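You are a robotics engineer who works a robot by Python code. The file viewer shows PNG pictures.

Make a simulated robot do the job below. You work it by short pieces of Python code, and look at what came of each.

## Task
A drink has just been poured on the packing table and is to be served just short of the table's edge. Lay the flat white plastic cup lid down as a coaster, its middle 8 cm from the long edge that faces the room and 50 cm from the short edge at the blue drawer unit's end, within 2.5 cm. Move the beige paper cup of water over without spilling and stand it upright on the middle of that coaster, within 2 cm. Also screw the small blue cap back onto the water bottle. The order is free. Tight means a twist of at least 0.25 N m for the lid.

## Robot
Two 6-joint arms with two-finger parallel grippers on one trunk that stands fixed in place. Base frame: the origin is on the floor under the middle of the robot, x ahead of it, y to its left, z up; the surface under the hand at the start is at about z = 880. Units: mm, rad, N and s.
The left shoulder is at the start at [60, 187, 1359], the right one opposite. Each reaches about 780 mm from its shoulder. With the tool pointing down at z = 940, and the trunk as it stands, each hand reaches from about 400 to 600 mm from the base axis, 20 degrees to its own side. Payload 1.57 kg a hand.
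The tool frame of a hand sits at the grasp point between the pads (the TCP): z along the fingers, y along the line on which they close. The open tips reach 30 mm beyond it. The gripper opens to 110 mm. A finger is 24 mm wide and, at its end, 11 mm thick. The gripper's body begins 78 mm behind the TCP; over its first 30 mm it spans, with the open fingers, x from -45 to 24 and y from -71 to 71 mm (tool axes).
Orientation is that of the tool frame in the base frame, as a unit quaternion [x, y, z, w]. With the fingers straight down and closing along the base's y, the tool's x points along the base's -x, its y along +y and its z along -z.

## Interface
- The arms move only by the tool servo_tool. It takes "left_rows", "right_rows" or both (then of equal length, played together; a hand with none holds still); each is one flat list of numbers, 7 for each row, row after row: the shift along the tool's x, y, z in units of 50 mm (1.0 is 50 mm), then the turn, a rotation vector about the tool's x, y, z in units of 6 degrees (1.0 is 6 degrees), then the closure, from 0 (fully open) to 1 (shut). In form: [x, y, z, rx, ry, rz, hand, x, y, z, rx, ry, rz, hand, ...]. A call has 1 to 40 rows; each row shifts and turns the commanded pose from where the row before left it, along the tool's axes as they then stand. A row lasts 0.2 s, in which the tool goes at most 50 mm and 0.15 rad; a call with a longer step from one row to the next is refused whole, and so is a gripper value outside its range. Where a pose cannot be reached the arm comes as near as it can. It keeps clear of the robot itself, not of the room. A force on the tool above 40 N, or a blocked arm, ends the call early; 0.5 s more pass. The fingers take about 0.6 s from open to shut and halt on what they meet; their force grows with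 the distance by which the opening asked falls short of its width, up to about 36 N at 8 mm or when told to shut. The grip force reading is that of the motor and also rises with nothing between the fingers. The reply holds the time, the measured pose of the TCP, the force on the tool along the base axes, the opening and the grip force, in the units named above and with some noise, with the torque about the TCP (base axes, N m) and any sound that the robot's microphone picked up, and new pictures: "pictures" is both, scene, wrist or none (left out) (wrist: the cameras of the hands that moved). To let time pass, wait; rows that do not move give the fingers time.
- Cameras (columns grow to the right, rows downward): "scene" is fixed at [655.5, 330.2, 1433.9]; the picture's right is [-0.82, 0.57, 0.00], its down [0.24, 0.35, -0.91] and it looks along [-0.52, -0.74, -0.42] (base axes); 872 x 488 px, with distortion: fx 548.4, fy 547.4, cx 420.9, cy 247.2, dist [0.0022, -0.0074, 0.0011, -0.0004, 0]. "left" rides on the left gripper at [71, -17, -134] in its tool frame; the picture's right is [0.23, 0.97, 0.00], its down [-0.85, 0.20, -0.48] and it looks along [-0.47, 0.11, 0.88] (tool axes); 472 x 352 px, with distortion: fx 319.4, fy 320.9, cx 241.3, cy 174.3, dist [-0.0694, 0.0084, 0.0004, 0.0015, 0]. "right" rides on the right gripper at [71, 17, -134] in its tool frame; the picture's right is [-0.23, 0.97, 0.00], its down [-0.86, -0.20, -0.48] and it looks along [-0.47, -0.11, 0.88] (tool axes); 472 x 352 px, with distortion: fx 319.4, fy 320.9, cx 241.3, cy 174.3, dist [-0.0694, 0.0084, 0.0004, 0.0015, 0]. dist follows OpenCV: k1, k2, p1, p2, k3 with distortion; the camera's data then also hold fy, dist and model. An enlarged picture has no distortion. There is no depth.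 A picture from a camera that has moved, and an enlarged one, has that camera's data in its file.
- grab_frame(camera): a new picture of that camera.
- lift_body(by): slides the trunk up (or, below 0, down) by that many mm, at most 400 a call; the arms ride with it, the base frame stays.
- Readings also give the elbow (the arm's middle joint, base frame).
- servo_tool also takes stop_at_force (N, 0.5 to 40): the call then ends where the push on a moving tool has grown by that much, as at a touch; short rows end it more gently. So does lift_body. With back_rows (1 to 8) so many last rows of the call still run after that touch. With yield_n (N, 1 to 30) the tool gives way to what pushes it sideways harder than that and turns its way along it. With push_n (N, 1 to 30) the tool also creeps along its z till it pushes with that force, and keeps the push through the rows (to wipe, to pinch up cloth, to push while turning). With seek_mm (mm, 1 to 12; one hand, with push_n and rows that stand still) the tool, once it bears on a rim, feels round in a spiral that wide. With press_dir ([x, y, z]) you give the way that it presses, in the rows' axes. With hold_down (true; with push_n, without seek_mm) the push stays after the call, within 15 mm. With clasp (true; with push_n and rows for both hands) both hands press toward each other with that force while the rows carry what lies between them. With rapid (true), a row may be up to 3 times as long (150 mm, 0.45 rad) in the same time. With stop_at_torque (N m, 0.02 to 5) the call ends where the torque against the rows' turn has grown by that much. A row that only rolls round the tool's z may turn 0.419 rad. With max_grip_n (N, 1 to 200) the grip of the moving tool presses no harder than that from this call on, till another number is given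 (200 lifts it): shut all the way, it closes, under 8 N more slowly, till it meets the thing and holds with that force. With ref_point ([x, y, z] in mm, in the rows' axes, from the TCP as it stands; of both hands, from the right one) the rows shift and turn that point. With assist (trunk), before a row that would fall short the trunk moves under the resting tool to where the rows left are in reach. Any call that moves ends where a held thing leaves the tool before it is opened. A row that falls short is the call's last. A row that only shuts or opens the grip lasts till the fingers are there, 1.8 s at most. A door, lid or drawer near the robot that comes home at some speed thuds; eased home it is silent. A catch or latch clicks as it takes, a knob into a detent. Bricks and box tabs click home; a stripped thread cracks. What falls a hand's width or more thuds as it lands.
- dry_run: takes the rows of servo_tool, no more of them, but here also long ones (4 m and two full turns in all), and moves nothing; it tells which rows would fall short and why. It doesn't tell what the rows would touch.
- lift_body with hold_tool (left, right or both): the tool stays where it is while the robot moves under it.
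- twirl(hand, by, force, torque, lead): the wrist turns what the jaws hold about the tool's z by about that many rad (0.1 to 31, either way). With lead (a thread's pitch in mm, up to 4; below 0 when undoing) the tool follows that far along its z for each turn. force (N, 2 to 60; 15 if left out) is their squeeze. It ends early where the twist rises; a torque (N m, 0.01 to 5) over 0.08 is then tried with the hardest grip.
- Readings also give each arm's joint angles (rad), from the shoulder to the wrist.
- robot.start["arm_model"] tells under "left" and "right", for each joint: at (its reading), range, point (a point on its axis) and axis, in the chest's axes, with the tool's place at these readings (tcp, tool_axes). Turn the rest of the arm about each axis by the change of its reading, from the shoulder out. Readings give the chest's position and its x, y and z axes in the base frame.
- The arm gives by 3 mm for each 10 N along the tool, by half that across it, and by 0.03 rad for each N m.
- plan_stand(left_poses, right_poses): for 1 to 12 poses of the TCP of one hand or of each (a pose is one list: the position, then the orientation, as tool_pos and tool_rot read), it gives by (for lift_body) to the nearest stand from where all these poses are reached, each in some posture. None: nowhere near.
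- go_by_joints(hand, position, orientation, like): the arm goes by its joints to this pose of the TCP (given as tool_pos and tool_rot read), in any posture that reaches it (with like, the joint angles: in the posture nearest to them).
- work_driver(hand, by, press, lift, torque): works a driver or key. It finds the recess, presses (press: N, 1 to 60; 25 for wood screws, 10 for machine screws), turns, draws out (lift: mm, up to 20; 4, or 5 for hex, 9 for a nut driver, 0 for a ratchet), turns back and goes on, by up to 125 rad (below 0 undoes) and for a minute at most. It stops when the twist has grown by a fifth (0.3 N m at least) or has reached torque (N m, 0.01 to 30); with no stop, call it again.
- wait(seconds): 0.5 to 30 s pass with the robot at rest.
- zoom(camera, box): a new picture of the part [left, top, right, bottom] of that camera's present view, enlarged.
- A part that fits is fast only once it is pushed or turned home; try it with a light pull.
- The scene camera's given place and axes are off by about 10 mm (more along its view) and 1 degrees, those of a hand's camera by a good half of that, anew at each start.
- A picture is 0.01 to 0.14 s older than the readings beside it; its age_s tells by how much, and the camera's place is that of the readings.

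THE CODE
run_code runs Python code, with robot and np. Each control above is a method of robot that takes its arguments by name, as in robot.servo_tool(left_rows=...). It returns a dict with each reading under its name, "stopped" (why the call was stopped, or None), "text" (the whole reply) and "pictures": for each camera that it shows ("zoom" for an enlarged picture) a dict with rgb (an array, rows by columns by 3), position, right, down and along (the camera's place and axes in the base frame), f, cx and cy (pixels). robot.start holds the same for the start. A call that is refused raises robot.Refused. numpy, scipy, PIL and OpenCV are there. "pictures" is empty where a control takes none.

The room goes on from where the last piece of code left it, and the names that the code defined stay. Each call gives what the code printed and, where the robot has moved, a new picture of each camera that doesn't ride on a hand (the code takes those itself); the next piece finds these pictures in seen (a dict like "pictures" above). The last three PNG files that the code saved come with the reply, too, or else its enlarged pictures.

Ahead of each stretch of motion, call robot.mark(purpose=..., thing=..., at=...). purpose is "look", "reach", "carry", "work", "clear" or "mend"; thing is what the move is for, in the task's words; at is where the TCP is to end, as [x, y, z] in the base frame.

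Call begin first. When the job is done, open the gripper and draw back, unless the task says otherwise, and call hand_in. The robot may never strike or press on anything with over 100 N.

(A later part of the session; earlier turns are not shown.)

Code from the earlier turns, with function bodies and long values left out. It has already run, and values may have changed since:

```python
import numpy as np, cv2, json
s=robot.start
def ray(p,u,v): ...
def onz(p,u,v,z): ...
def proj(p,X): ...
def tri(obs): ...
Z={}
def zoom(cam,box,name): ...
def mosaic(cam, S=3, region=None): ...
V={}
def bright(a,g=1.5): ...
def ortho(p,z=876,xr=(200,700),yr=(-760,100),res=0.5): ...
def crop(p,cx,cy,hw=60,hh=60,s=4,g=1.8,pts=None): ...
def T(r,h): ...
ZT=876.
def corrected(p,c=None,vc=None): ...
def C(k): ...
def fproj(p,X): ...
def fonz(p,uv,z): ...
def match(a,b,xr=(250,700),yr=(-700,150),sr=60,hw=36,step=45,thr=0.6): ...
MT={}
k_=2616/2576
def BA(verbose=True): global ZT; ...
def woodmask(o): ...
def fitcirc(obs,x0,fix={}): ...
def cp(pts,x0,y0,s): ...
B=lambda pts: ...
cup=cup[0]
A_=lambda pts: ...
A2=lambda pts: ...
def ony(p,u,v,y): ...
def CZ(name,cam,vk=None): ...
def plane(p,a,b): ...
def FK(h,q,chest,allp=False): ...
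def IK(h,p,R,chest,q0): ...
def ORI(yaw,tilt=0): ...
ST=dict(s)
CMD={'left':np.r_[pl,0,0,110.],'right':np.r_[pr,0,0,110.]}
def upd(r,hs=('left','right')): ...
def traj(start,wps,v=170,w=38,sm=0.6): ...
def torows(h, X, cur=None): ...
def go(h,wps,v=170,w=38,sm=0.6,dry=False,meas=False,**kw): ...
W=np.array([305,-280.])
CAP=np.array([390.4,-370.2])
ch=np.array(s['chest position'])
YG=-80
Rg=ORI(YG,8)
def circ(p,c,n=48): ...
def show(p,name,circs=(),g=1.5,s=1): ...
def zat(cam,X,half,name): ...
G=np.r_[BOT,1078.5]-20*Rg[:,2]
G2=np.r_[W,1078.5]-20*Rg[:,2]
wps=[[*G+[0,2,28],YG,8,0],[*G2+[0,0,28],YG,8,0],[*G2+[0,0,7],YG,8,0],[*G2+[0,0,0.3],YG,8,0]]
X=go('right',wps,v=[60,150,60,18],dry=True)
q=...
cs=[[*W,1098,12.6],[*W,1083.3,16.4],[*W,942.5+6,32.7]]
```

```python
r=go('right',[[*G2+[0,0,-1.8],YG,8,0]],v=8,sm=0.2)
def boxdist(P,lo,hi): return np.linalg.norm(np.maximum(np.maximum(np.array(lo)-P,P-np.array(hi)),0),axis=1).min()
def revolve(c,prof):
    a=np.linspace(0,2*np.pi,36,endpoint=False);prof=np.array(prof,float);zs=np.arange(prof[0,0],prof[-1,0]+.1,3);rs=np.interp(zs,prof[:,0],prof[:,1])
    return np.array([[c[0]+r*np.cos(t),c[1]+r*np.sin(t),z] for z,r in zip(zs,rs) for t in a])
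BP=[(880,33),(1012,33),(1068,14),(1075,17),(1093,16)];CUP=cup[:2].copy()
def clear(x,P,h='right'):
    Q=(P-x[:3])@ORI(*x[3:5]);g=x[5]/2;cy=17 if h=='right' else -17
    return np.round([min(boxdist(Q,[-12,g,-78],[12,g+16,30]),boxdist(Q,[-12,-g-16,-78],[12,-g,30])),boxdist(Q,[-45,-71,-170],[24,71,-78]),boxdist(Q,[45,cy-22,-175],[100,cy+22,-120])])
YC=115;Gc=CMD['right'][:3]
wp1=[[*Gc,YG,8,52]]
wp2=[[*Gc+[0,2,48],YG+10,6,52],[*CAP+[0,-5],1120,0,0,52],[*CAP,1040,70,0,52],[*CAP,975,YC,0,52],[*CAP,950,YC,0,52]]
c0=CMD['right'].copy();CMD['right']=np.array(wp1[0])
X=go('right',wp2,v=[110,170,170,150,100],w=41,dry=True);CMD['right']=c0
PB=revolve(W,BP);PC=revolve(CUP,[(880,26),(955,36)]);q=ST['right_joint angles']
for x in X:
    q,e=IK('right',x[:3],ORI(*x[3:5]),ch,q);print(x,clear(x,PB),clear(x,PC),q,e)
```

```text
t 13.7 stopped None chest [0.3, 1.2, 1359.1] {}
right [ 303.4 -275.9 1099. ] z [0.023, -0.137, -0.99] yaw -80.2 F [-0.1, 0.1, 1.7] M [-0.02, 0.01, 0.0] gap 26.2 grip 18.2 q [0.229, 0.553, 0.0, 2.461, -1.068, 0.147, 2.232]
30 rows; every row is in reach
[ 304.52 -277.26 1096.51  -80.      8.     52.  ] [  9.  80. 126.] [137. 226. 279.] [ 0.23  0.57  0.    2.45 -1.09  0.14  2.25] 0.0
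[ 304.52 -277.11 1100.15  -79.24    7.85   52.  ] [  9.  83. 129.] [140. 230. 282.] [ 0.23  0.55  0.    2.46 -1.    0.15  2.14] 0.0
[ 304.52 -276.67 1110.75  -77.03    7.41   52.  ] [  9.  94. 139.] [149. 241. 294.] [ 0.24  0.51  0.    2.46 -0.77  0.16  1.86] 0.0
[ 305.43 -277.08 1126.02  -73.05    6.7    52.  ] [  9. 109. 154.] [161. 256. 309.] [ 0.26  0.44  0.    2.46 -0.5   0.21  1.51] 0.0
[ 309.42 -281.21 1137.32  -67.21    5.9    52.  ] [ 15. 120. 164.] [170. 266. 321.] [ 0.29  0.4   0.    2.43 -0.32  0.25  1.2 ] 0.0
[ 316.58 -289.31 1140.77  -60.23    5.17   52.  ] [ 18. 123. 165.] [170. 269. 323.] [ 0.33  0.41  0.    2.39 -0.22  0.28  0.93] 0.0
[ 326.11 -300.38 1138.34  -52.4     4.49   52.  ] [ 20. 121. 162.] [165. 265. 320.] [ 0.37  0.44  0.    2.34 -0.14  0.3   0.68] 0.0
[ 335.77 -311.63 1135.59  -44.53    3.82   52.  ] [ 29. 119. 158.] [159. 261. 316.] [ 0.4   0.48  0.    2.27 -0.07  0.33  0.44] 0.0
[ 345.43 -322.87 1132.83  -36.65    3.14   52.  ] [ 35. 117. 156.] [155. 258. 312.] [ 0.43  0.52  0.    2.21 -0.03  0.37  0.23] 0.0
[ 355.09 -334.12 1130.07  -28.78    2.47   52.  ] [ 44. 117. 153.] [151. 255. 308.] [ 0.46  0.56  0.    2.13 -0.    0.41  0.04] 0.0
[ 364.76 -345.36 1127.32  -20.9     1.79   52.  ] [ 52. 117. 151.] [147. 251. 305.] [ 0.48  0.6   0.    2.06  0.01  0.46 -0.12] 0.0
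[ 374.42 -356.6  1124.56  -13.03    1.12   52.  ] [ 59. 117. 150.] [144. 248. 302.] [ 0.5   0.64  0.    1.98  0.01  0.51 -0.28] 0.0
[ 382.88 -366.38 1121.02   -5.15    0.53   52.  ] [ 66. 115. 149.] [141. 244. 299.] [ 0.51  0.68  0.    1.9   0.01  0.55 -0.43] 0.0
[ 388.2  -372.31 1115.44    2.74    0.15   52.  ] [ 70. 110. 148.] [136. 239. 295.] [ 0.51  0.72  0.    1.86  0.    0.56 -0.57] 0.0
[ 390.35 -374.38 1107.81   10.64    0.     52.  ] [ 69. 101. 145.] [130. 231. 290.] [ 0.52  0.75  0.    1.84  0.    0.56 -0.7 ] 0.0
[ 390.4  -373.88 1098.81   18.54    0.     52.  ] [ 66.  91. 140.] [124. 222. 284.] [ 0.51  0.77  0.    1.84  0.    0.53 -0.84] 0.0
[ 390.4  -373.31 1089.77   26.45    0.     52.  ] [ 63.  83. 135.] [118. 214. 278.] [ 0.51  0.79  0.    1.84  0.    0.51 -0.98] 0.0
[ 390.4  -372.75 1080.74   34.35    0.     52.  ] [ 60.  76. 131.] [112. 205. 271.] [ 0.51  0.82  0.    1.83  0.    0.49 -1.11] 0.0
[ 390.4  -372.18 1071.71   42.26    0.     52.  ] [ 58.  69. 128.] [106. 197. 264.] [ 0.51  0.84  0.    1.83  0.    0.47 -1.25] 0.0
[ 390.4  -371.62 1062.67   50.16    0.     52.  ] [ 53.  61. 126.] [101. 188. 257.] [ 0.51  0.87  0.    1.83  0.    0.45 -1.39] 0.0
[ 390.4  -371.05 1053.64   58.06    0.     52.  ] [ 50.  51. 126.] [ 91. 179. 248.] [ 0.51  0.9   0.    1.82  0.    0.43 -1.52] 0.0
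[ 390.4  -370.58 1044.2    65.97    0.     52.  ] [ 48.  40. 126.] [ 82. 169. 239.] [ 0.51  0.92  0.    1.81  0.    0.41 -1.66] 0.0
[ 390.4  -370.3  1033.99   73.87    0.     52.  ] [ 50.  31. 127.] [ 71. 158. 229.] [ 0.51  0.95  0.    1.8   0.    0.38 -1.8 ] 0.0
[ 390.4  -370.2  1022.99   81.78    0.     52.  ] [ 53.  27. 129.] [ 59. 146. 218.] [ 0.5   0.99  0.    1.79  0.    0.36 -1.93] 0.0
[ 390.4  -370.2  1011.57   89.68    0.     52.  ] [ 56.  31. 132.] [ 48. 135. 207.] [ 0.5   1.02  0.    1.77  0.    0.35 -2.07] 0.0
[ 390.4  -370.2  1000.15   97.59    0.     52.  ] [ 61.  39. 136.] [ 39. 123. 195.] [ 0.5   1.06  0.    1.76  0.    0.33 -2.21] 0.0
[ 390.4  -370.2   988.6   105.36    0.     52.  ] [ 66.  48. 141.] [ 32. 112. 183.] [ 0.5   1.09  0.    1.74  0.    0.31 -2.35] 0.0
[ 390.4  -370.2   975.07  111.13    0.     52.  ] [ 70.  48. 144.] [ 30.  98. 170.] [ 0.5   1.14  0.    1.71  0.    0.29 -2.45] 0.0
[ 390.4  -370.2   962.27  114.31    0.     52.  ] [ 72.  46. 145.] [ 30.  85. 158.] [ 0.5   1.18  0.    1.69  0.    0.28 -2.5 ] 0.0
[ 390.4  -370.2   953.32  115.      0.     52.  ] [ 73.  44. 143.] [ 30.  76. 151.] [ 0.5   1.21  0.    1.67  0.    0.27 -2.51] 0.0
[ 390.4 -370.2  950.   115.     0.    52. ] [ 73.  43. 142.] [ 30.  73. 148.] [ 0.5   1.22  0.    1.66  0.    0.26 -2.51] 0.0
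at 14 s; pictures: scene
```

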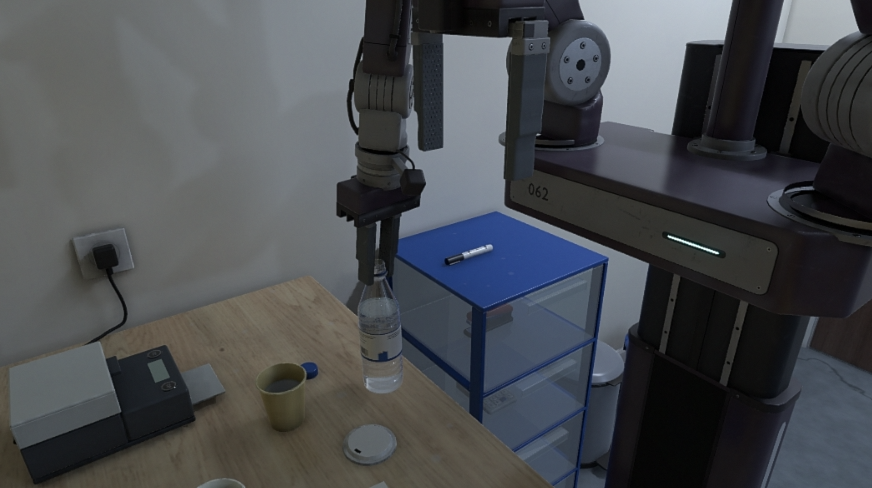

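```python
robot.mark(purpose='clear',thing='water bottle',at=(Gc+[0,2,48]).tolist())
r=robot.servo_tool(right_rows=[0,0,0,0,0,0,1-52/110]);CMD['right'][5]=52;upd(r,['right'])
robot.mark(purpose='reach',thing='small blue cap',at=[*CAP,912])
r=go('right',wp2,v=[110,170,170,150,100],w=41,meas=True)
V['r2']=mosaic('right',2)
cs=[[*CAP,891.5,15],[*CAP,ZT,15.6]]
show(C('r2'),'a',cs)
show(zat('right',[*CAP,885],50,'c1'),'b',cs,s=2)
```

```text
t 14.8 stopped None chest [1.8, -2.0, 1358.9] {}
right [ 304.3 -276.9 1097. ] z [0.023, -0.134, -0.991] yaw -80.4 F [0.1, -0.6, -0.3] M [0.03, -0.02, -0.03] gap 51.3 grip 0.0 q [0.232, 0.555, 0.0, 2.459, -1.047, 0.147, 2.208]
t 21.2 stopped None chest [2.2, -2.4, 1358.9] {}
right [ 391.5 -369.8  949.1] z [-0.001, -0.009, -1.0] yaw 115.0 F [0.0, -0.5, -0.2] M [-0.03, 0.03, 0.01] gap 51.3 grip 0.1 q [0.497, 1.213, 0.0, 1.674, -0.03, 0.25, -2.477]
at 21 s; pictures: scene, a.png, b.png
```

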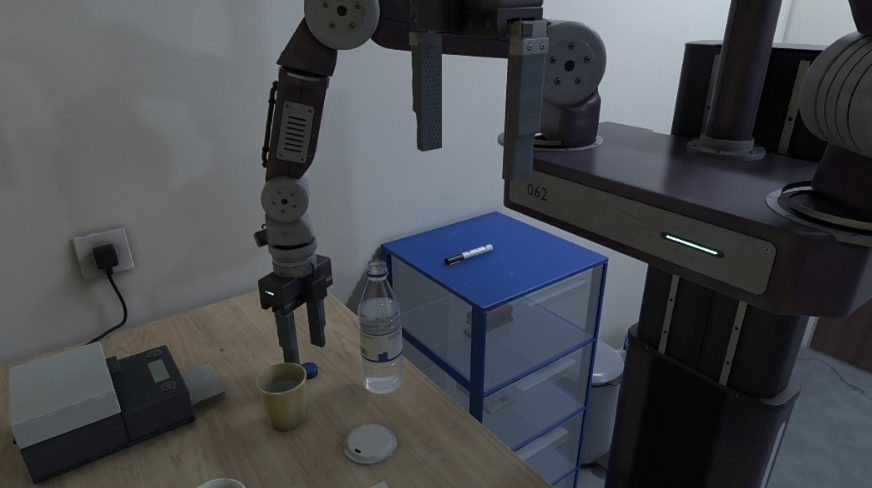

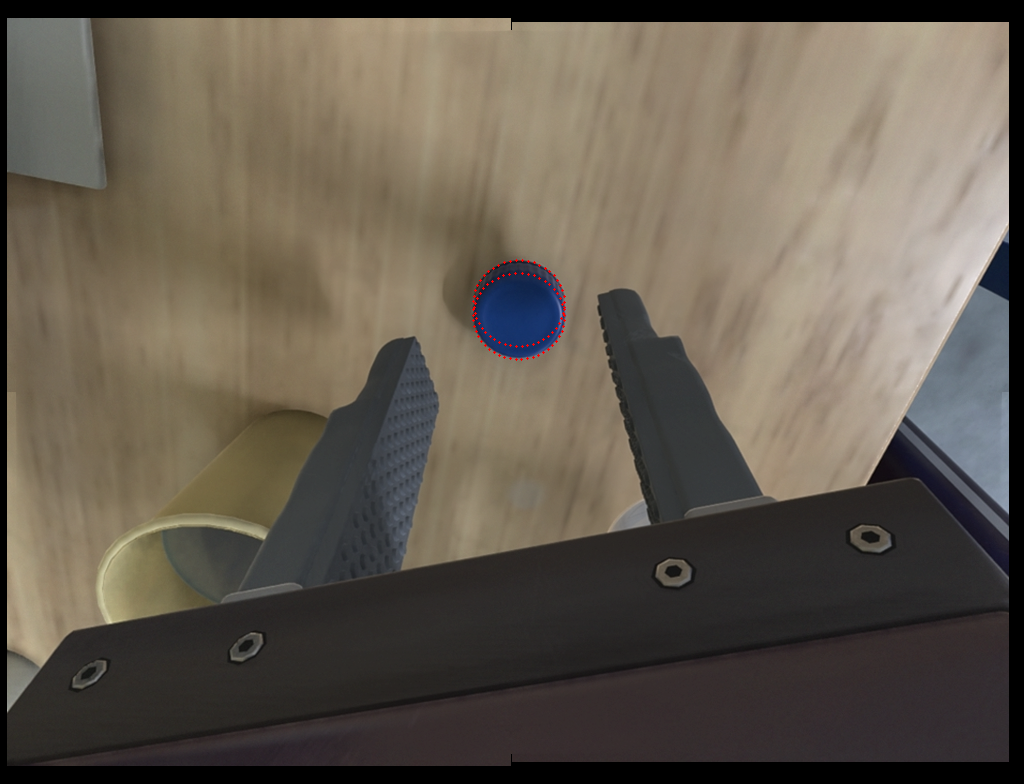

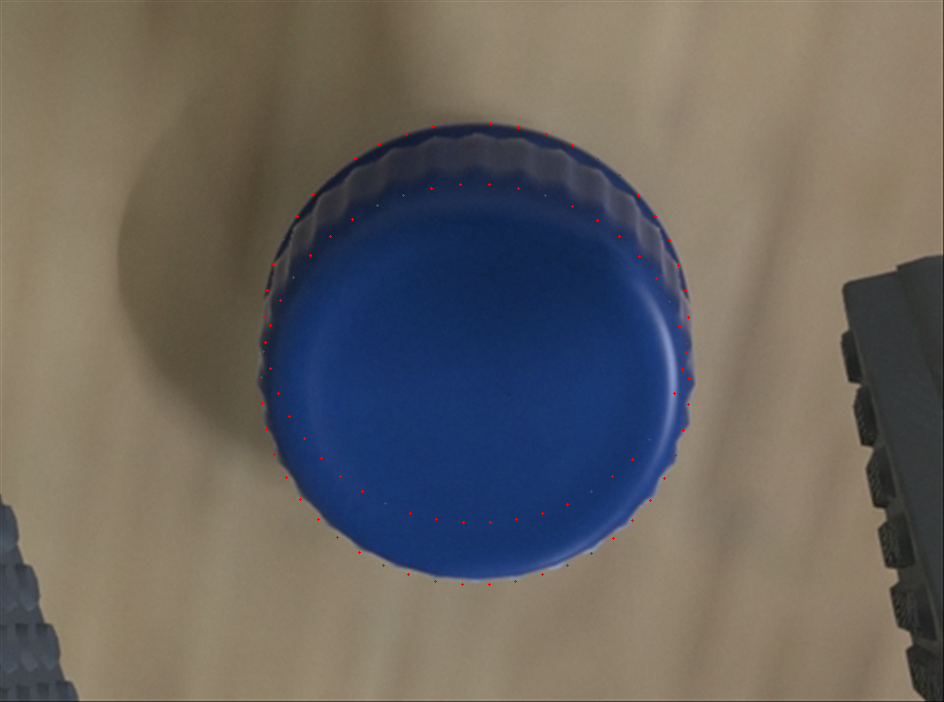

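```python
for b in('r0','s0','l0'):
    MT['r2',b]=match('r2',b,xr=(245,560),yr=(-520,-200),sr=14,step=40);print(len(MT['r2',b]))
BA();S0,L0,R0=C('s0'),C('l0'),C('r0')
c1=CZ('c1','right','r2')
cb=fitcirc([(c1,np.array([(476,123),(350,162),(600,160),(275,262),(680,268)])/2)],[390,-370,ZT,15.6],{2:ZT});print(cb)
print(fitcirc([(c1,np.array([(258,380),(694,380),(476,579),(320,515),(632,518)])/2)],[390,-370,891,15.6],{0:cb[0][0],1:cb[0][1]}))
r=go('right',[[*CAP,912,YC,0,46]],v=70,sm=0.4,meas=True)
show(zat('right',[*CAP,885],70,'c2'),'b',cs,s=2)
show(zat('scene',[*CAP,895],70,'c2s'),'c',cs)
```

```text
54
34
27
scene [ 6.05  1.41 -8.4   9.05 -2.14 17.14] +- [0.67 0.71 0.82 0.34 0.8  0.44]
left [-1.07 -0.55 -3.14 13.01  3.98 -4.31] +- [0.36 0.51 0.76 1.16 0.95 1.  ]
right [ 3.56 -3.44 -6.59  2.72 -6.42  7.46] +- [0.26 0.45 0.66 0.76 0.76 0.9 ]
ZT 878.9575474877372 0.8129693085776016 tips [11.78 55.74 30.05] scr [ 23.1  -86.39  46.35  25.44]
{'prior': (46, 0.59), 's0r0': (278, 0.18), 's0l0': (88, 0.24), 'l0r0': (152, 0.24), 'r1r0': (52, 0.19), 'r1s0': (126, 0.23), 'r2r0': (102, 0.3), 'r2s0': (68, 0.26), 'r2l0': (54, 0.36), 'tips': (24, 0.59), 'scr': (16, 0.47), 'free': (16, 0.19)}
(array([ 390.21, -370.31,  878.96,   15.66]), np.float64(0.026420465432344997))
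(array([ 390.21, -370.31,  889.4 ,   15.46]), np.float64(0.08905391967269871))
t 22.6 stopped None chest [2.0, -1.7, 1359.2] {}
right [ 390.6 -370.2  911.3] z [0.001, 0.002, -1.0] yaw 115.2 F [0.4, 0.0, 0.6] M [0.0, -0.02, -0.01] gap 46.7 grip 0.0 q [0.504, 1.333, 0.0, 1.578, -0.005, 0.229, -2.51]
at 23 s; pictures: scene, b.png, c.png
```

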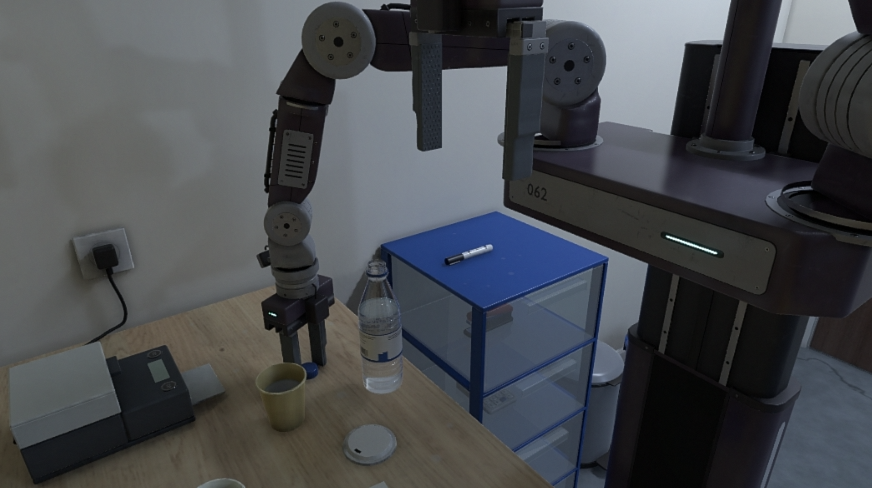

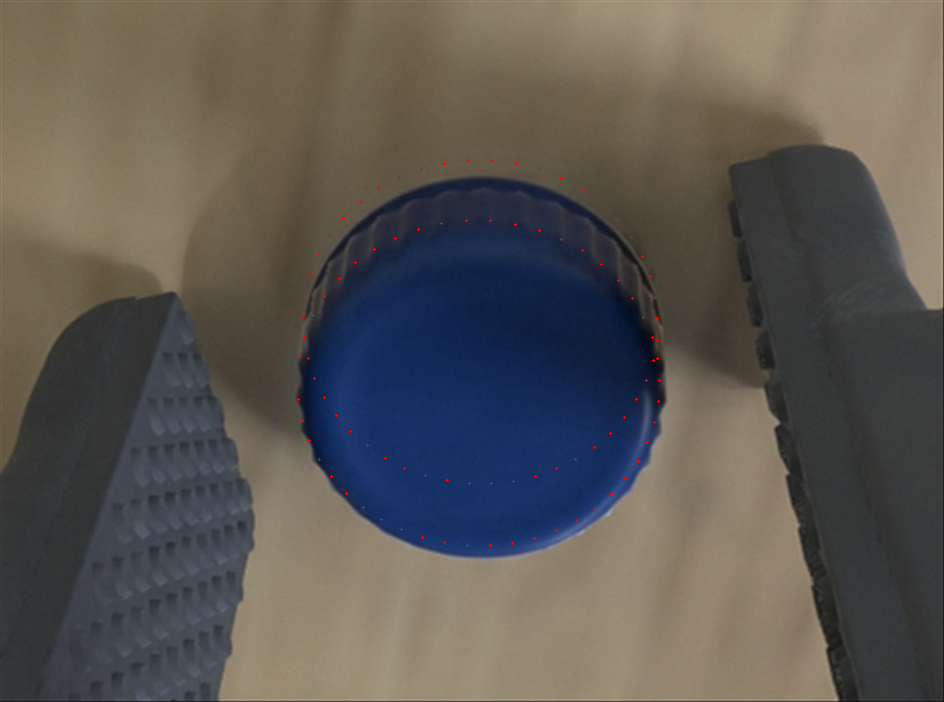

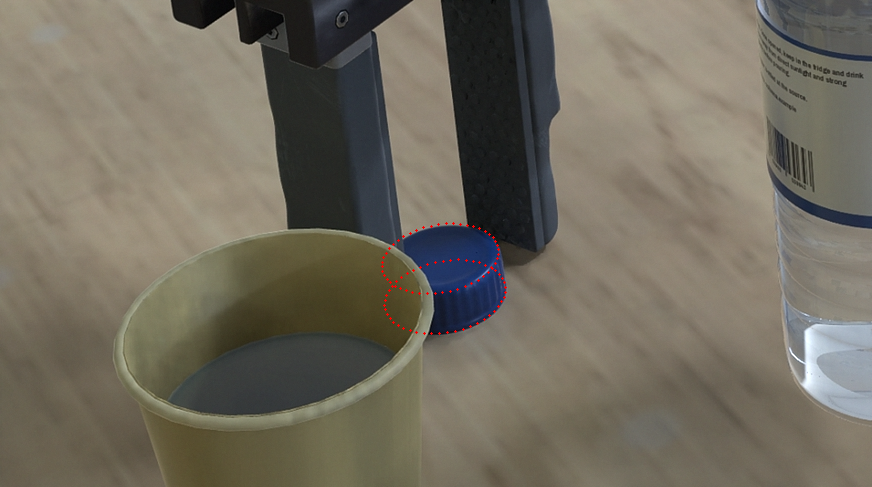

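```python
def toolcam(p,h):
    # corrected camera of a hand, in the tool frame (y and z flipped so that z is 'up' for a hand that points down)
    v=V['r0' if h=='right' else 'l0'];q=dict(p);q['cam']=h
    sg=1 if h=='right' else -1
    q.update(NOM[h]);return corrected(q)
def nominal(p,r,h):
    t,R=T(r,h);return dict(position=R.T@(p['position']-t),right=R.T@p['right'],down=R.T@p['down'],along=R.T@p['along'])
n1=nominal(Z['c2'],ST,'right');n0=nominal(V['r0'],s,'right');print(n0,n1)
NOM={'right':{k:(n0[k]+n1[k])/2 for k in n0},'left':nominal(V['l0'],s,'left')}
tc=toolcam(Z['c2'],'right')
g=46.7/2+0.7
print('tip pred',fproj(tc,np.array([[11.78,-g,30.05],[-11.78,-g,30.05],[11.78,g,30.05]]))*2,'seen (176,292) (254,530) (729,165)')
zt=911.3-ZT
cb=fitcirc([(tc,np.array([(484,177),(380,208),(580,207),(312,292),(652,288)])/2)],[0,0,zt,15.6],{2:zt});print(cb)
ct=fitcirc([(tc,np.array([(298,390),(666,385),(484,557),(350,503),(615,507)])/2)],[0,0,zt-10.4,15.6],{2:zt-10.4});print(ct)
```

```text
{'position': array([  71.4 ,   17.07, -134.07]), 'right': array([-0.23,  0.97,  0.  ]), 'down': array([-0.85, -0.2 , -0.48]), 'along': array([-0.47, -0.11,  0.88])} {'position': array([  69.99,   16.04, -135.5 ]), 'right': array([-0.23,  0.97, -0.  ]), 'down': array([-0.86, -0.2 , -0.48]), 'along': array([-0.47, -0.11,  0.88])}
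tip pred [[173.97 285.54]
 [253.85 517.69]
 [725.14 160.38]] seen (176,292) (254,530) (729,165)
(array([-1.15,  0.01, 32.34, 15.77]), np.float64(0.13667723313868585))
(array([-1.02,  0.17, 21.94, 15.43]), np.float64(0.11922810599113554))
at 23 s; pictures: none, as the robot has not moved
```

```python
NOM['right']=n0
r=robot.servo_tool(right_rows=[0,0,0,0,0,0,1],max_grip_n=24);CMD['right'][5]=0;upd(r,['right'])
p=zat('right',[*CAP,885],70,'c3');show(p,'b',cs,s=2)
W1=np.array([304.3,-279.3])
p=zat('scene',[*W1,1085],36,'m3s');show(p,'c',[[*W1,1092,12.6],[*W1,1077.3,16.4]])
YL,TL=-62,53;RL=ORI(YL,TL);HL=np.r_[W1,962]-9*RL[:,2];hd=np.r_[RL[:2,2]/np.linalg.norm(RL[:2,2]),0]
PREL=HL-hd*85+[0,0,35];print(HL,PREL)
wl=[[300,-130,1150,-52,28,110],[*PREL,YL,44,104]]
X=go('left',wl,dry=True,meas=True);q=ST['left_joint angles']
X2=traj(X[-1],[[*HL,YL,TL,92]],v=100)
for x in np.vstack([X,X2]):
    q,e=IK('left',x[:3],ORI(*x[3:5]),ch,q);print(x,clear(x,PB,'left'),q,e,FK('left',q,ch,True)[2][5])
```

```text
t 23.8 stopped None chest [2.0, -1.6, 1359.2] {}
right [ 390.  -370.8  912. ] z [-0.003, 0.002, -1.0] yaw 115.4 F [-1.4, 0.4, -0.1] M [-0.02, 0.0, 0.01] gap 30.5 grip 21.1 q [0.504, 1.335, 0.0, 1.574, 0.0, 0.234, -2.519]
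[ 300.93 -272.95  967.42] [ 261.02 -197.9  1002.42]
16 rows; left hand would fall short: row 9, 10, 11, 12, 13, 16 (row 9: the arm can't take that pose from this posture; short by 15.0 mm and 0.07 rad; the last pose is in reach with the trunk moved by -250.0 mm; with assist the robot looks for a place from which the rows are in reach)
[ 343.8  -27.9 1331.6    0.     0.   110. ] [267. 357. 409.] [-0.65  0.27  0.    1.64 -0.    1.24  0.65] 0.0 [ 343.81  -27.88 1574.6 ]
[ 342.85  -30.11 1327.68   -1.12    0.61  110.  ] [263. 353. 405.] [-0.66  0.27  0.    1.66 -0.01  1.21  0.64] 0.0 [ 340.3   -30.03 1570.66]
[ 340.1   -36.52 1316.27   -4.39    2.36  110.  ] [250. 340. 392.] [-0.69  0.26  0.    1.71 -0.03  1.14  0.62] 0.0 [ 330.13  -35.73 1559.07]
[ 335.55  -47.13 1297.4    -9.79    5.27  110.  ] [228. 319. 372.] [-0.74  0.26  0.    1.8  -0.06  1.01  0.6 ] 0.0 [ 313.55  -43.31 1539.37]
[ 330.05  -59.95 1274.59  -16.32    8.79  110.  ] [203. 294. 349.] [-0.79  0.26  0.    1.9  -0.1   0.85  0.57] 0.0 [ 294.43  -49.49 1514.74]
[ 324.55  -72.77 1251.79  -22.85   12.31  110.  ] [178. 270. 328.] [-0.84  0.27  0.    1.99 -0.14  0.68  0.54] 0.0 [ 276.84  -52.64 1489.21]
[ 319.05  -85.59 1228.99  -29.38   15.82  110.  ] [154. 247. 308.] [-0.87  0.3   0.    2.08 -0.2   0.51  0.52] 0.0 [ 261.34  -53.07 1462.79]
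[ 313.55  -98.41 1206.19  -35.91   19.34  110.  ] [131. 225. 290.] [-0.9   0.34  0.    2.16 -0.28  0.33  0.53] 0.0 [ 248.4   -51.2  1435.48]
[ 308.05 -111.23 1183.38  -42.44   22.85  110.  ] [112. 205. 273.] [-0.92  0.4   0.    2.23 -0.52  0.14  0.68] 0.0 [ 238.43  -47.54 1407.32]
[ 302.14 -124.17 1159.38  -48.13   26.31  109.78] [ 94. 186. 256.] [-0.94  0.48  0.    2.27 -2.58  0.08  2.67] 0.0 [ 230.22  -44.08 1377.24]
[ 295.49 -137.33 1133.25  -52.34   29.65  109.17] [ 80. 166. 239.] [-0.99  0.58  0.    2.29 -2.86  0.24  2.93] 6.6 [ 216.56  -49.81 1346.3 ]
[ 288.11 -150.71 1104.99  -55.05   32.88  108.17] [ 73. 146. 222.] [-1.05  0.7   0.    2.28 -2.86  0.41  2.96] 13.5 [ 200.15  -57.36 1312.29]
[ 280.37 -164.19 1075.68  -57.04   36.06  106.98] [ 63. 127. 209.] [-1.11  0.84  0.    2.26 -2.86  0.57  3.  ] 18.1 [ 184.17  -62.8  1275.43]
[ 272.63 -177.68 1046.38  -59.02   39.23  105.79] [ 52. 111. 200.] [-1.15  0.97  0.    2.2  -2.86  0.7   3.  ] 22.4 [ 173.01  -68.55 1239.55]
[ 266.22 -188.84 1022.11  -60.67   41.86  104.8 ] [ 48. 102. 192.] [-1.19  1.09  0.    2.14 -2.86  0.79  3.  ] 25.9 [ 164.33  -72.44 1208.8 ]
[ 262.35 -195.58 1007.46  -61.66   43.45  104.21] [ 49.  99. 184.] [-1.21  1.16  0.    2.1  -2.86  0.84  3.  ] 27.8 [ 159.27  -74.39 1189.73]
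[ 261.02 -197.9  1002.42  -62.     44.    104.  ] [ 49.  99. 182.] [-1.21  1.18  0.    2.08 -2.86  0.86  3.  ] 28.4 [ 157.56  -74.99 1183.09]
[ 261.02 -197.9  1002.42  -62.     44.    104.  ] [ 49.  99. 182.] [-1.21  1.18  0.    2.08 -2.86  0.86  3.  ] 28.4 [ 157.56  -74.99 1183.09]
[ 262.39 -200.49 1001.21  -62.     44.31  103.59] [ 47.  96. 179.] [-1.21  1.19  0.    2.07 -2.86  0.86  3.  ] 28.3 [ 158.33  -76.63 1180.87]
[ 266.38 -207.99  997.71  -62.     45.21  102.39] [ 40.  89. 170.] [-1.21  1.21  0.    2.03 -2.86  0.86  3.  ] 28.1 [ 160.6   -81.41 1174.39]
[ 272.99 -220.42  991.92  -62.     46.7   100.4 ] [ 30.  77. 156.] [-1.21  1.25  0.    1.97 -2.86  0.87  3.  ] 27.7 [ 164.45  -89.42 1163.58]
[ 280.97 -235.43  984.92  -62.     48.5    98.  ] [ 20.  62. 139.] [-1.21  1.3   0.    1.88 -2.86  0.87  3.  ] 27.2 [ 169.26  -99.23 1150.38]
[ 288.95 -250.44  977.92  -62.     50.3    95.6 ] [ 15.  46. 122.] [-1.2   1.35  0.    1.8  -2.86  0.87  3.  ] 26.7 [ 174.25 -109.2  1137.03]
[ 295.56 -262.86  972.12  -62.     51.79   93.61] [ 14.  33. 109.] [-1.2   1.39  0.    1.72 -2.86  0.86  3.  ] 26.2 [ 178.54 -117.56 1125.88]
[ 299.55 -270.37  968.62  -62.     52.69   92.41] [ 13.  25. 101.] [-1.2   1.42  0.    1.67 -2.86  0.86  3.  ] 25.9 [ 181.21 -122.67 1119.1 ]
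[ 300.93 -272.95  967.42  -62.     53.     92.  ] [13. 22. 98.] [-1.2   1.43  0.    1.66 -2.86  0.86  3.  ] 25.8 [ 182.13 -124.43 1116.75]
at 24 s; pictures: scene, b.png, c.png
```

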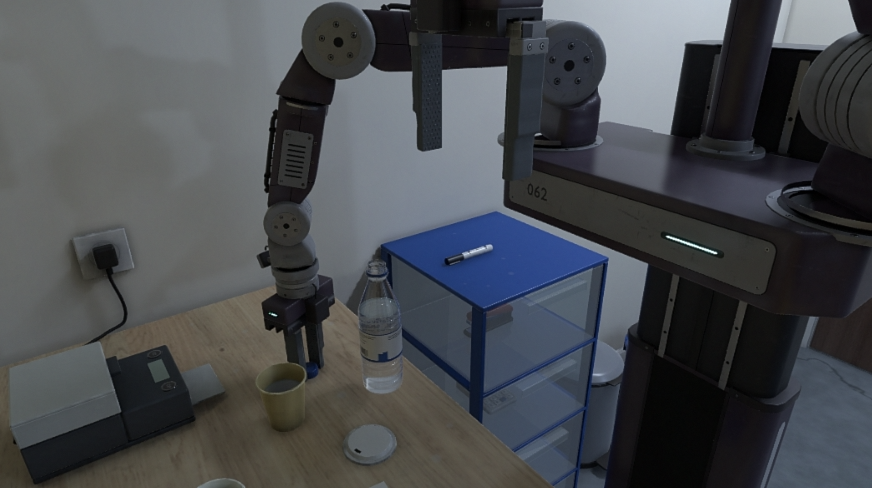

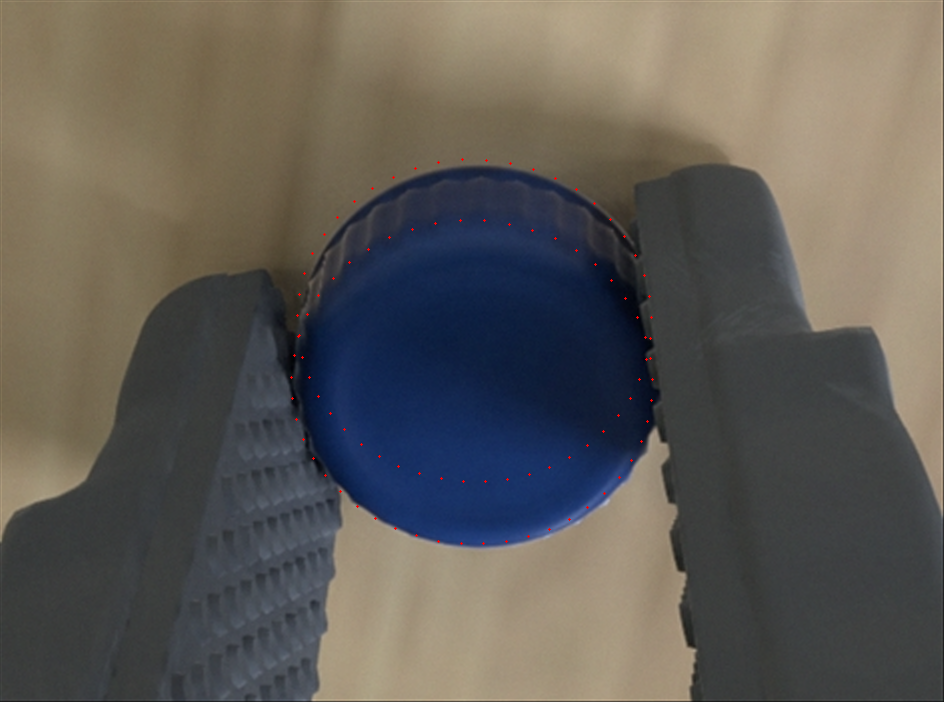

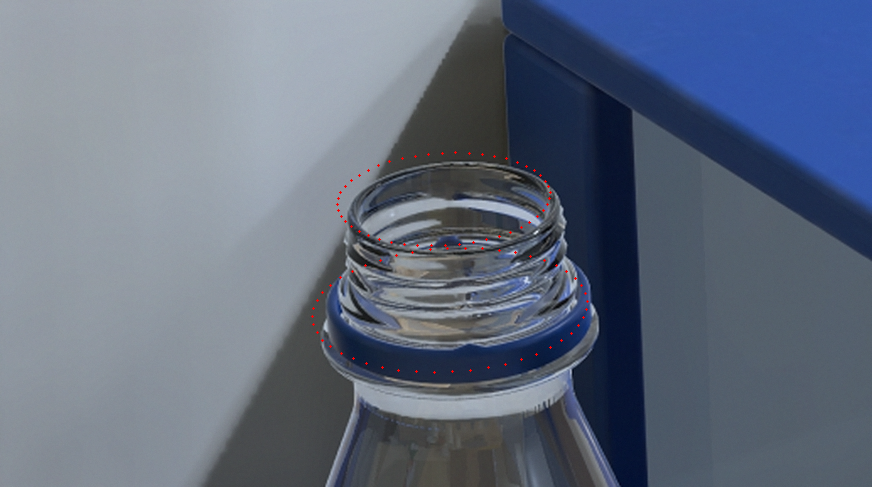

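```python
print('chest front top edge',fonz(S0,np.array([(1600,487),(2000,610),(2300,690)])*k_,1259))
for x in(120,135,150):
    o,rr=ray(S0,2000*k_,805*k_);print(x,o+rr*(x-o[0])/rr[0])
p=CZ('m3s','scene')
print(fitcirc([(p,[(348,215),(453,161),(559,200),(450,254),(385,175),(525,170)])],[304,-279,1091,12.5],{2:1091.3}))
SH=np.array(ST['chest position'][:2])+[59.5,188.6]
def radial(x): return np.degrees(np.arctan2(x[1]-SH[1],x[0]-SH[0]))
W1=np.array([303.6,-279.0])
YL,TL=-72,52;RL=ORI(YL,TL);HL=np.r_[W1,962]-10*RL[:,2];hd=np.r_[RL[:2,2]/np.linalg.norm(RL[:2,2]),0]
PREL=HL-hd*70+[0,0,35];print(HL,PREL)
a1=np.array([335,-95,1235.]);a2=np.array([318,-155,1105.])
wl=[[*a1,radial(a1),22,110],[*a2,radial(a2),40,110],[*PREL,YL,45,104]]
X=go('left',wl,dry=True,meas=True);q=ST['left_joint angles']
X2=traj(X[-1],[[*HL,YL,TL,92]],v=100)
print(robot.dry_run(left_rows=torows('left',np.vstack([X,X2[1:]]),T(ST,'left')))['text'])
for x in np.vstack([X,X2]):
    q,e=IK('left',x[:3],ORI(*x[3:5]),ch,q);print(x,clear(x,PB,'left'),q,e,FK('left',q,ch,True)[2][5])
```

```text
chest front top edge [[ 188.98  -83.66 1259.  ]
 [ 193.99   88.14 1259.  ]
 [ 187.86  172.64 1259.  ]]
120 [ 120.     61.57 1157.67]
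135 [ 135.     69.39 1165.47]
150 [ 150.     77.2  1173.28]
(array([ 303.84, -277.81, 1091.3 ,   12.55]), np.float64(0.07214401654087332))
[ 301.16 -271.51  968.16] [ 279.53 -204.93 1003.16]
18 rows; every row is in reach
every row is in reach
[ 343.8  -27.9 1331.6    0.     0.   110. ] [267. 357. 409.] [-0.65  0.27  0.    1.64 -0.    1.24  0.65] 0.0 [ 343.81  -27.88 1574.6 ]
[ 343.58  -29.56 1329.21   -1.14    0.55  110.  ] [264. 354. 406.] [-0.66  0.27  0.    1.65 -0.01  1.22  0.64] 0.0 [ 341.28  -29.49 1572.2 ]
[ 342.95  -34.39 1322.25   -4.44    2.13  110.  ] [256. 346. 399.] [-0.68  0.26  0.    1.69 -0.02  1.16  0.61] 0.0 [ 333.96  -33.67 1565.09]
[ 341.9   -42.39 1310.74   -9.91    4.75  110.  ] [242. 333. 386.] [-0.71  0.25  0.    1.75 -0.05  1.07  0.56] 0.0 [ 322.08  -38.91 1552.91]
[ 340.63  -52.05 1296.83  -16.51    7.92  110.  ] [226. 317. 372.] [-0.75  0.25  0.    1.82 -0.08  0.95  0.5 ] 0.0 [ 308.54  -42.51 1537.51]
[ 339.37  -61.71 1282.92  -23.12   11.09  110.  ] [209. 302. 358.] [-0.77  0.24  0.    1.9  -0.1   0.82  0.43] 0.0 [ 296.4   -43.34 1521.39]
[ 338.1   -71.37 1269.01  -29.72   14.25  110.  ] [193. 288. 346.] [-0.79  0.24  0.    1.97 -0.1   0.69  0.35] 0.0 [ 286.14  -41.68 1504.53]
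[ 336.83  -81.04 1255.09  -36.32   17.42  110.  ] [178. 274. 334.] [-0.8   0.25  0.    2.04 -0.1   0.55  0.24] 0.0 [ 278.21  -37.91 1486.94]
[ 335.07  -91.45 1238.21  -41.99   20.76  110.  ] [161. 259. 319.] [-0.81  0.27  0.    2.11 -0.07  0.4   0.14] 0.0 [ 271.03  -33.79 1465.42]
[ 332.46 -103.17 1216.2   -46.03   24.41  110.  ] [139. 238. 298.] [-0.82  0.32  0.    2.18 -0.04  0.21  0.06] 0.0 [ 262.72  -30.87 1437.47]
[ 328.99 -116.2  1189.07  -48.44   28.36  110.  ] [112. 212. 273.] [-0.85  0.4   0.    2.25  0.11 -0.   -0.11] 0.0 [ 252.4   -29.79 1402.89]
[ 325.13 -129.84 1159.52  -50.09   32.45  110.  ] [ 85. 184. 247.] [-0.87  0.51  0.    2.3   0.   -0.23 -0.  ] 0.0 [ 241.47  -29.79 1364.56]
[ 320.76 -143.47 1130.1   -52.     36.34  109.88] [ 62. 158. 224.] [-0.9   0.65  0.    2.31 -0.01 -0.45  0.  ] 0.0 [ 232.12  -29.98 1325.83]
[ 314.32 -157.12 1101.21  -55.01   39.37  109.24] [ 51. 135. 207.] [-0.92  0.78  0.    2.3  -0.04 -0.63  0.  ] 0.0 [ 225.92  -30.8  1289.03]
[ 305.7  -170.78 1072.86  -59.17   41.52  108.07] [ 45. 117. 196.] [-0.93  0.91  0.    2.25 -0.1  -0.75 -0.  ] 0.0 [ 223.15  -32.43 1254.78]
[ 295.32 -184.44 1044.96  -64.26   42.95  106.46] [ 36. 103. 189.] [-0.94  1.04  0.    2.19 -0.17 -0.83 -0.02] 0.0 [ 223.41  -35.27 1222.8 ]
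[ 286.61 -195.75 1021.89  -68.53   44.08  105.1 ] [ 35.  93. 180.] [-0.94  1.13  0.    2.12 -0.23 -0.87 -0.04] 0.0 [ 224.74  -38.4  1196.42]
[ 281.35 -202.58 1007.95  -71.11   44.76  104.28] [ 38.  88. 172.] [-0.94  1.19  0.    2.07 -0.27 -0.89 -0.04] 0.0 [ 225.96  -40.64 1180.46]
[ 279.53 -204.93 1003.16  -72.     45.    104.  ] [ 38.  86. 169.] [-0.94  1.21  0.    2.05 -0.28 -0.9  -0.05] 0.0 [ 226.44  -41.48 1174.96]
[ 279.53 -204.93 1003.16  -72.     45.    104.  ] [ 38.  86. 169.] [-0.94  1.21  0.    2.05 -0.28 -0.9  -0.05] 0.0 [ 226.44  -41.48 1174.96]
[ 280.46 -207.8  1001.65  -72.     45.3   103.48] [ 36.  84. 166.] [-0.94  1.22  0.    2.03 -0.28 -0.9  -0.04] 0.0 [ 227.1   -43.49 1172.54]
[ 283.17 -216.12  997.28  -72.     46.18  101.98] [ 30.  76. 156.] [-0.95  1.25  0.    1.99 -0.28 -0.9  -0.04] 0.0 [ 229.    -49.35 1165.51]
[ 287.65 -229.9   990.03  -72.     47.62   99.5 ] [ 21.  63. 141.] [-0.96  1.29  0.    1.92 -0.28 -0.89 -0.02] 0.0 [ 232.18  -59.14 1153.78]
[ 293.05 -246.54  981.28  -72.     49.38   96.5 ] [ 15.  48. 124.] [-0.97  1.34  0.    1.83 -0.28 -0.89 -0.01] 0.0 [ 236.07  -71.1  1139.47]
[ 297.53 -260.32  974.04  -72.     50.82   94.02] [ 13.  34. 110.] [-0.98  1.39  0.    1.75 -0.28 -0.88  0.  ] 0.0 [ 239.33  -81.13 1127.52]
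[ 300.23 -268.64  969.66  -72.     51.7    92.52] [ 12.  25. 101.] [-0.99  1.42  0.    1.69 -0.28 -0.87  0.01] 0.0 [ 241.32  -87.25 1120.25]
[ 301.16 -271.51  968.16  -72.     52.     92.  ] [12. 22. 99.] [-0.99  1.43  0.    1.68 -0.28 -0.87  0.01] 0.0 [ 242.    -89.36 1117.74]
at 24 s; pictures: scene
```

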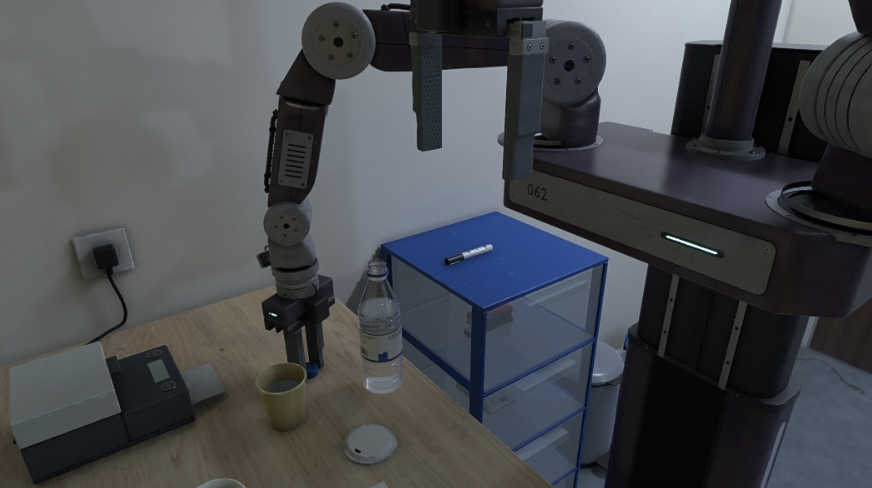

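```python
ring=fitcirc([(S0,np.array([(1472,411),(1784,413),(1680,442),(1600,445),(1750,432)])*k_)],[60,-187,1259,80],{0:60.1,1:-187.6});print('ring',ring)
ring2=fitcirc([(S0,np.array([(2266,585),(2330,648),(2450,700),(2560,722),(2300,553)])*k_)],[60,187,1259,80],{0:60.1,1:187.2});print('ring',ring2)
zc=ring[0][2]
print(fonz(S0,np.array([(1580,470),(2000,595),(2300,682),(2340,690),(2560,735)])*k_,zc))
for uv in[(1492,605),(2000,805),(2300,922),(2500,938),(1516,581),(2270,736),(2239,849)]:
    o,rr=ray(S0,uv[0]*k_,uv[1]*k_);print(uv,[o+rr*(x-o[0])/rr[0] for x in(160,175,190)])
```

```text
ring (array([  60.1 , -187.6 , 1252.94,   72.61]), np.float64(4.38835129357021))
ring (array([  60.1 ,  187.2 , 1251.13,   78.66]), np.float64(5.135088675681899))
[[ 160.67 -121.17 1252.94]
 [ 165.31   71.51 1252.94]
 [ 165.82  164.19 1252.94]
 [ 163.16  173.57 1252.94]
 [ 150.34  221.6  1252.94]]
(1492, 605) [array([ 160.  , -170.1 , 1178.78]), array([ 175.  , -154.64, 1186.57]), array([ 190.  , -139.18, 1194.37])]
(2000, 805) [array([ 160.  ,   82.41, 1178.48]), array([ 175.  ,   90.22, 1186.28]), array([ 190.  ,   98.04, 1194.09])]
(2300, 922) [array([ 160.  ,  179.21, 1178.71]), array([ 175.  ,  184.1 , 1186.51]), array([ 190.  ,  188.98, 1194.31])]
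(2500, 938) [array([ 160.  ,  226.24, 1196.43]), array([ 175.  ,  229.7 , 1203.69]), array([ 190.  ,  233.15, 1210.95])]
(1516, 581) [array([ 160.  , -155.56, 1194.4 ]), array([ 175.  , -140.54, 1201.73]), array([ 190.  , -125.52, 1209.05])]
(2270, 736) [array([ 160.  ,  158.19, 1232.2 ]), array([ 175.  ,  163.71, 1238.38]), array([ 190.  ,  169.22, 1244.56])]
(2239, 849) [array([ 160.  ,  158.05, 1194.28]), array([ 175.  ,  163.57, 1201.6 ]), array([ 190.  ,  169.1 , 1208.93])]
at 24 s; pictures: none, as the robot has not moved
```

```python
robot.mark(purpose='reach',thing='water bottle',at=HL.tolist())
r=go('left',wl,meas=True);print(PREL)
V['l1']=mosaic('left',2)
W1=np.array([303.6,-278.3])
cs=[[*W1,942.5,32.7],[*W1,991.4,32.7]]
show(C('l1'),'a',cs)
show(zat('scene',[*W1,1000],170,'m2s'),'c',cs)
```

```text
t 28.4 stopped None chest [2.0, -2.1, 1359.2] {}
left [ 278.9 -203.1 1006.1] z [0.22, -0.676, -0.703] yaw -72.1 F [0.7, -0.8, -0.7] M [0.0, -0.01, 0.01] gap 105.1 grip 0.1 q [-0.937, 1.204, 0.0, 2.073, -0.283, -0.923, -0.058]
[ 279.53 -204.93 1003.16]
at 28 s; pictures: scene, a.png, c.png
```

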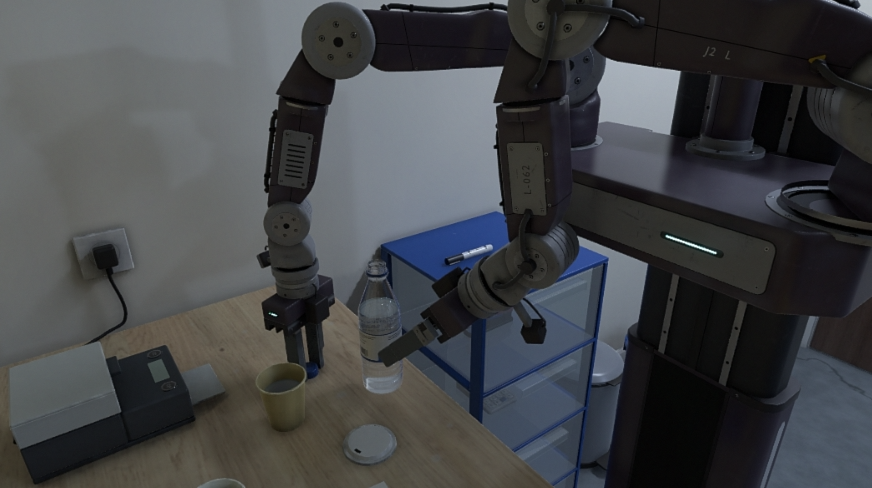

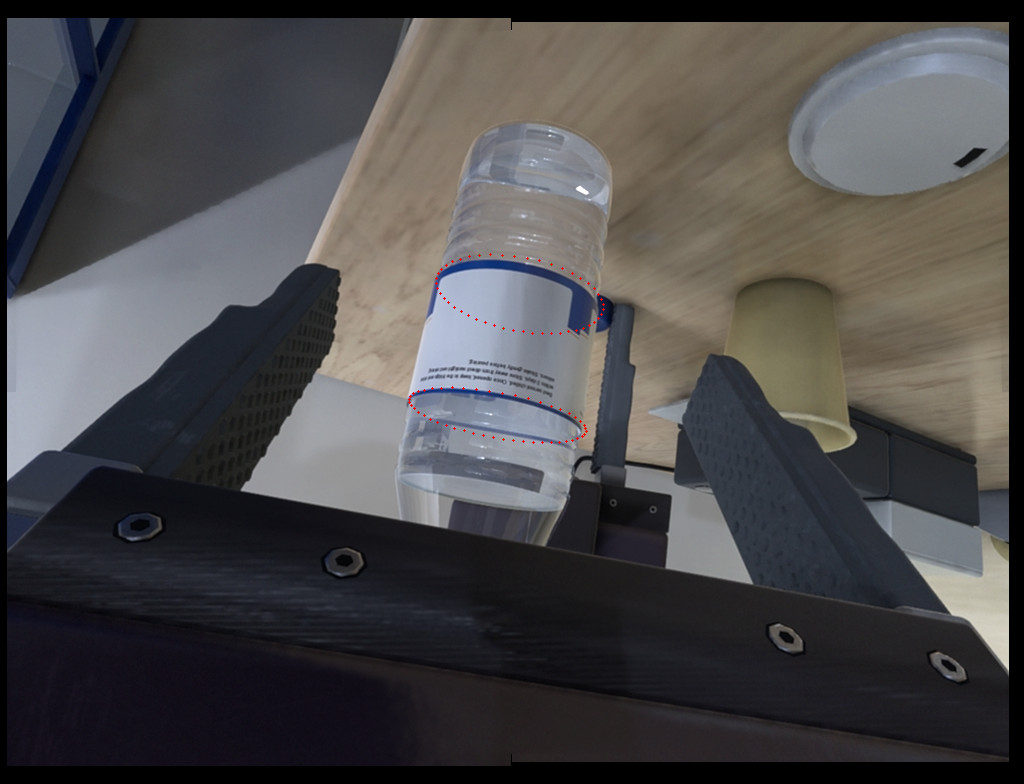

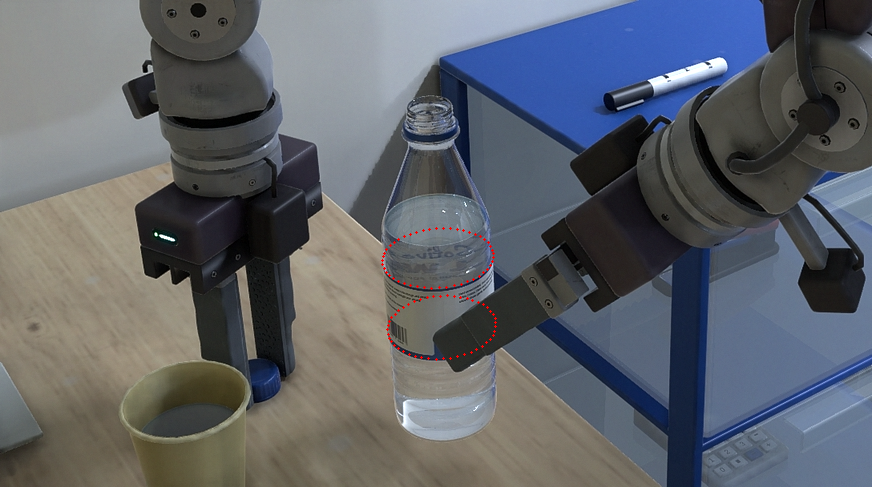

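```python
W1=np.array([303.3,-278.5]);HL=np.r_[W1,962]-10*RL[:,2]
r=go('left',[[*HL,YL,TL,86]],v=100,meas=True);print(HL)
p,R=T(r,'left');print('bottle in tool',R.T@(np.r_[W1,962]-p))
cs=[[*W1,942.5,32.7],[*W1,991.4,32.7]]
show(zat('left',[*W1,962],130,'h1'),'a',cs,s=2)
```

```text
t 30.1 stopped None chest [1.4, -2.7, 1358.0] {}
left [ 302.2 -272.3  966.2] z [0.241, -0.747, -0.619] yaw -72.0 F [-0.1, 0.2, -0.3] M [0.01, 0.04, 0.01] gap 86.0 grip 0.0 q [-0.99, 1.426, 0.0, 1.682, -0.276, -0.873, 0.014]
[ 300.86 -271.01  968.16]
bottle in tool [-0.56 -0.86  7.5 ]
at 30 s; pictures: scene, a.png
```

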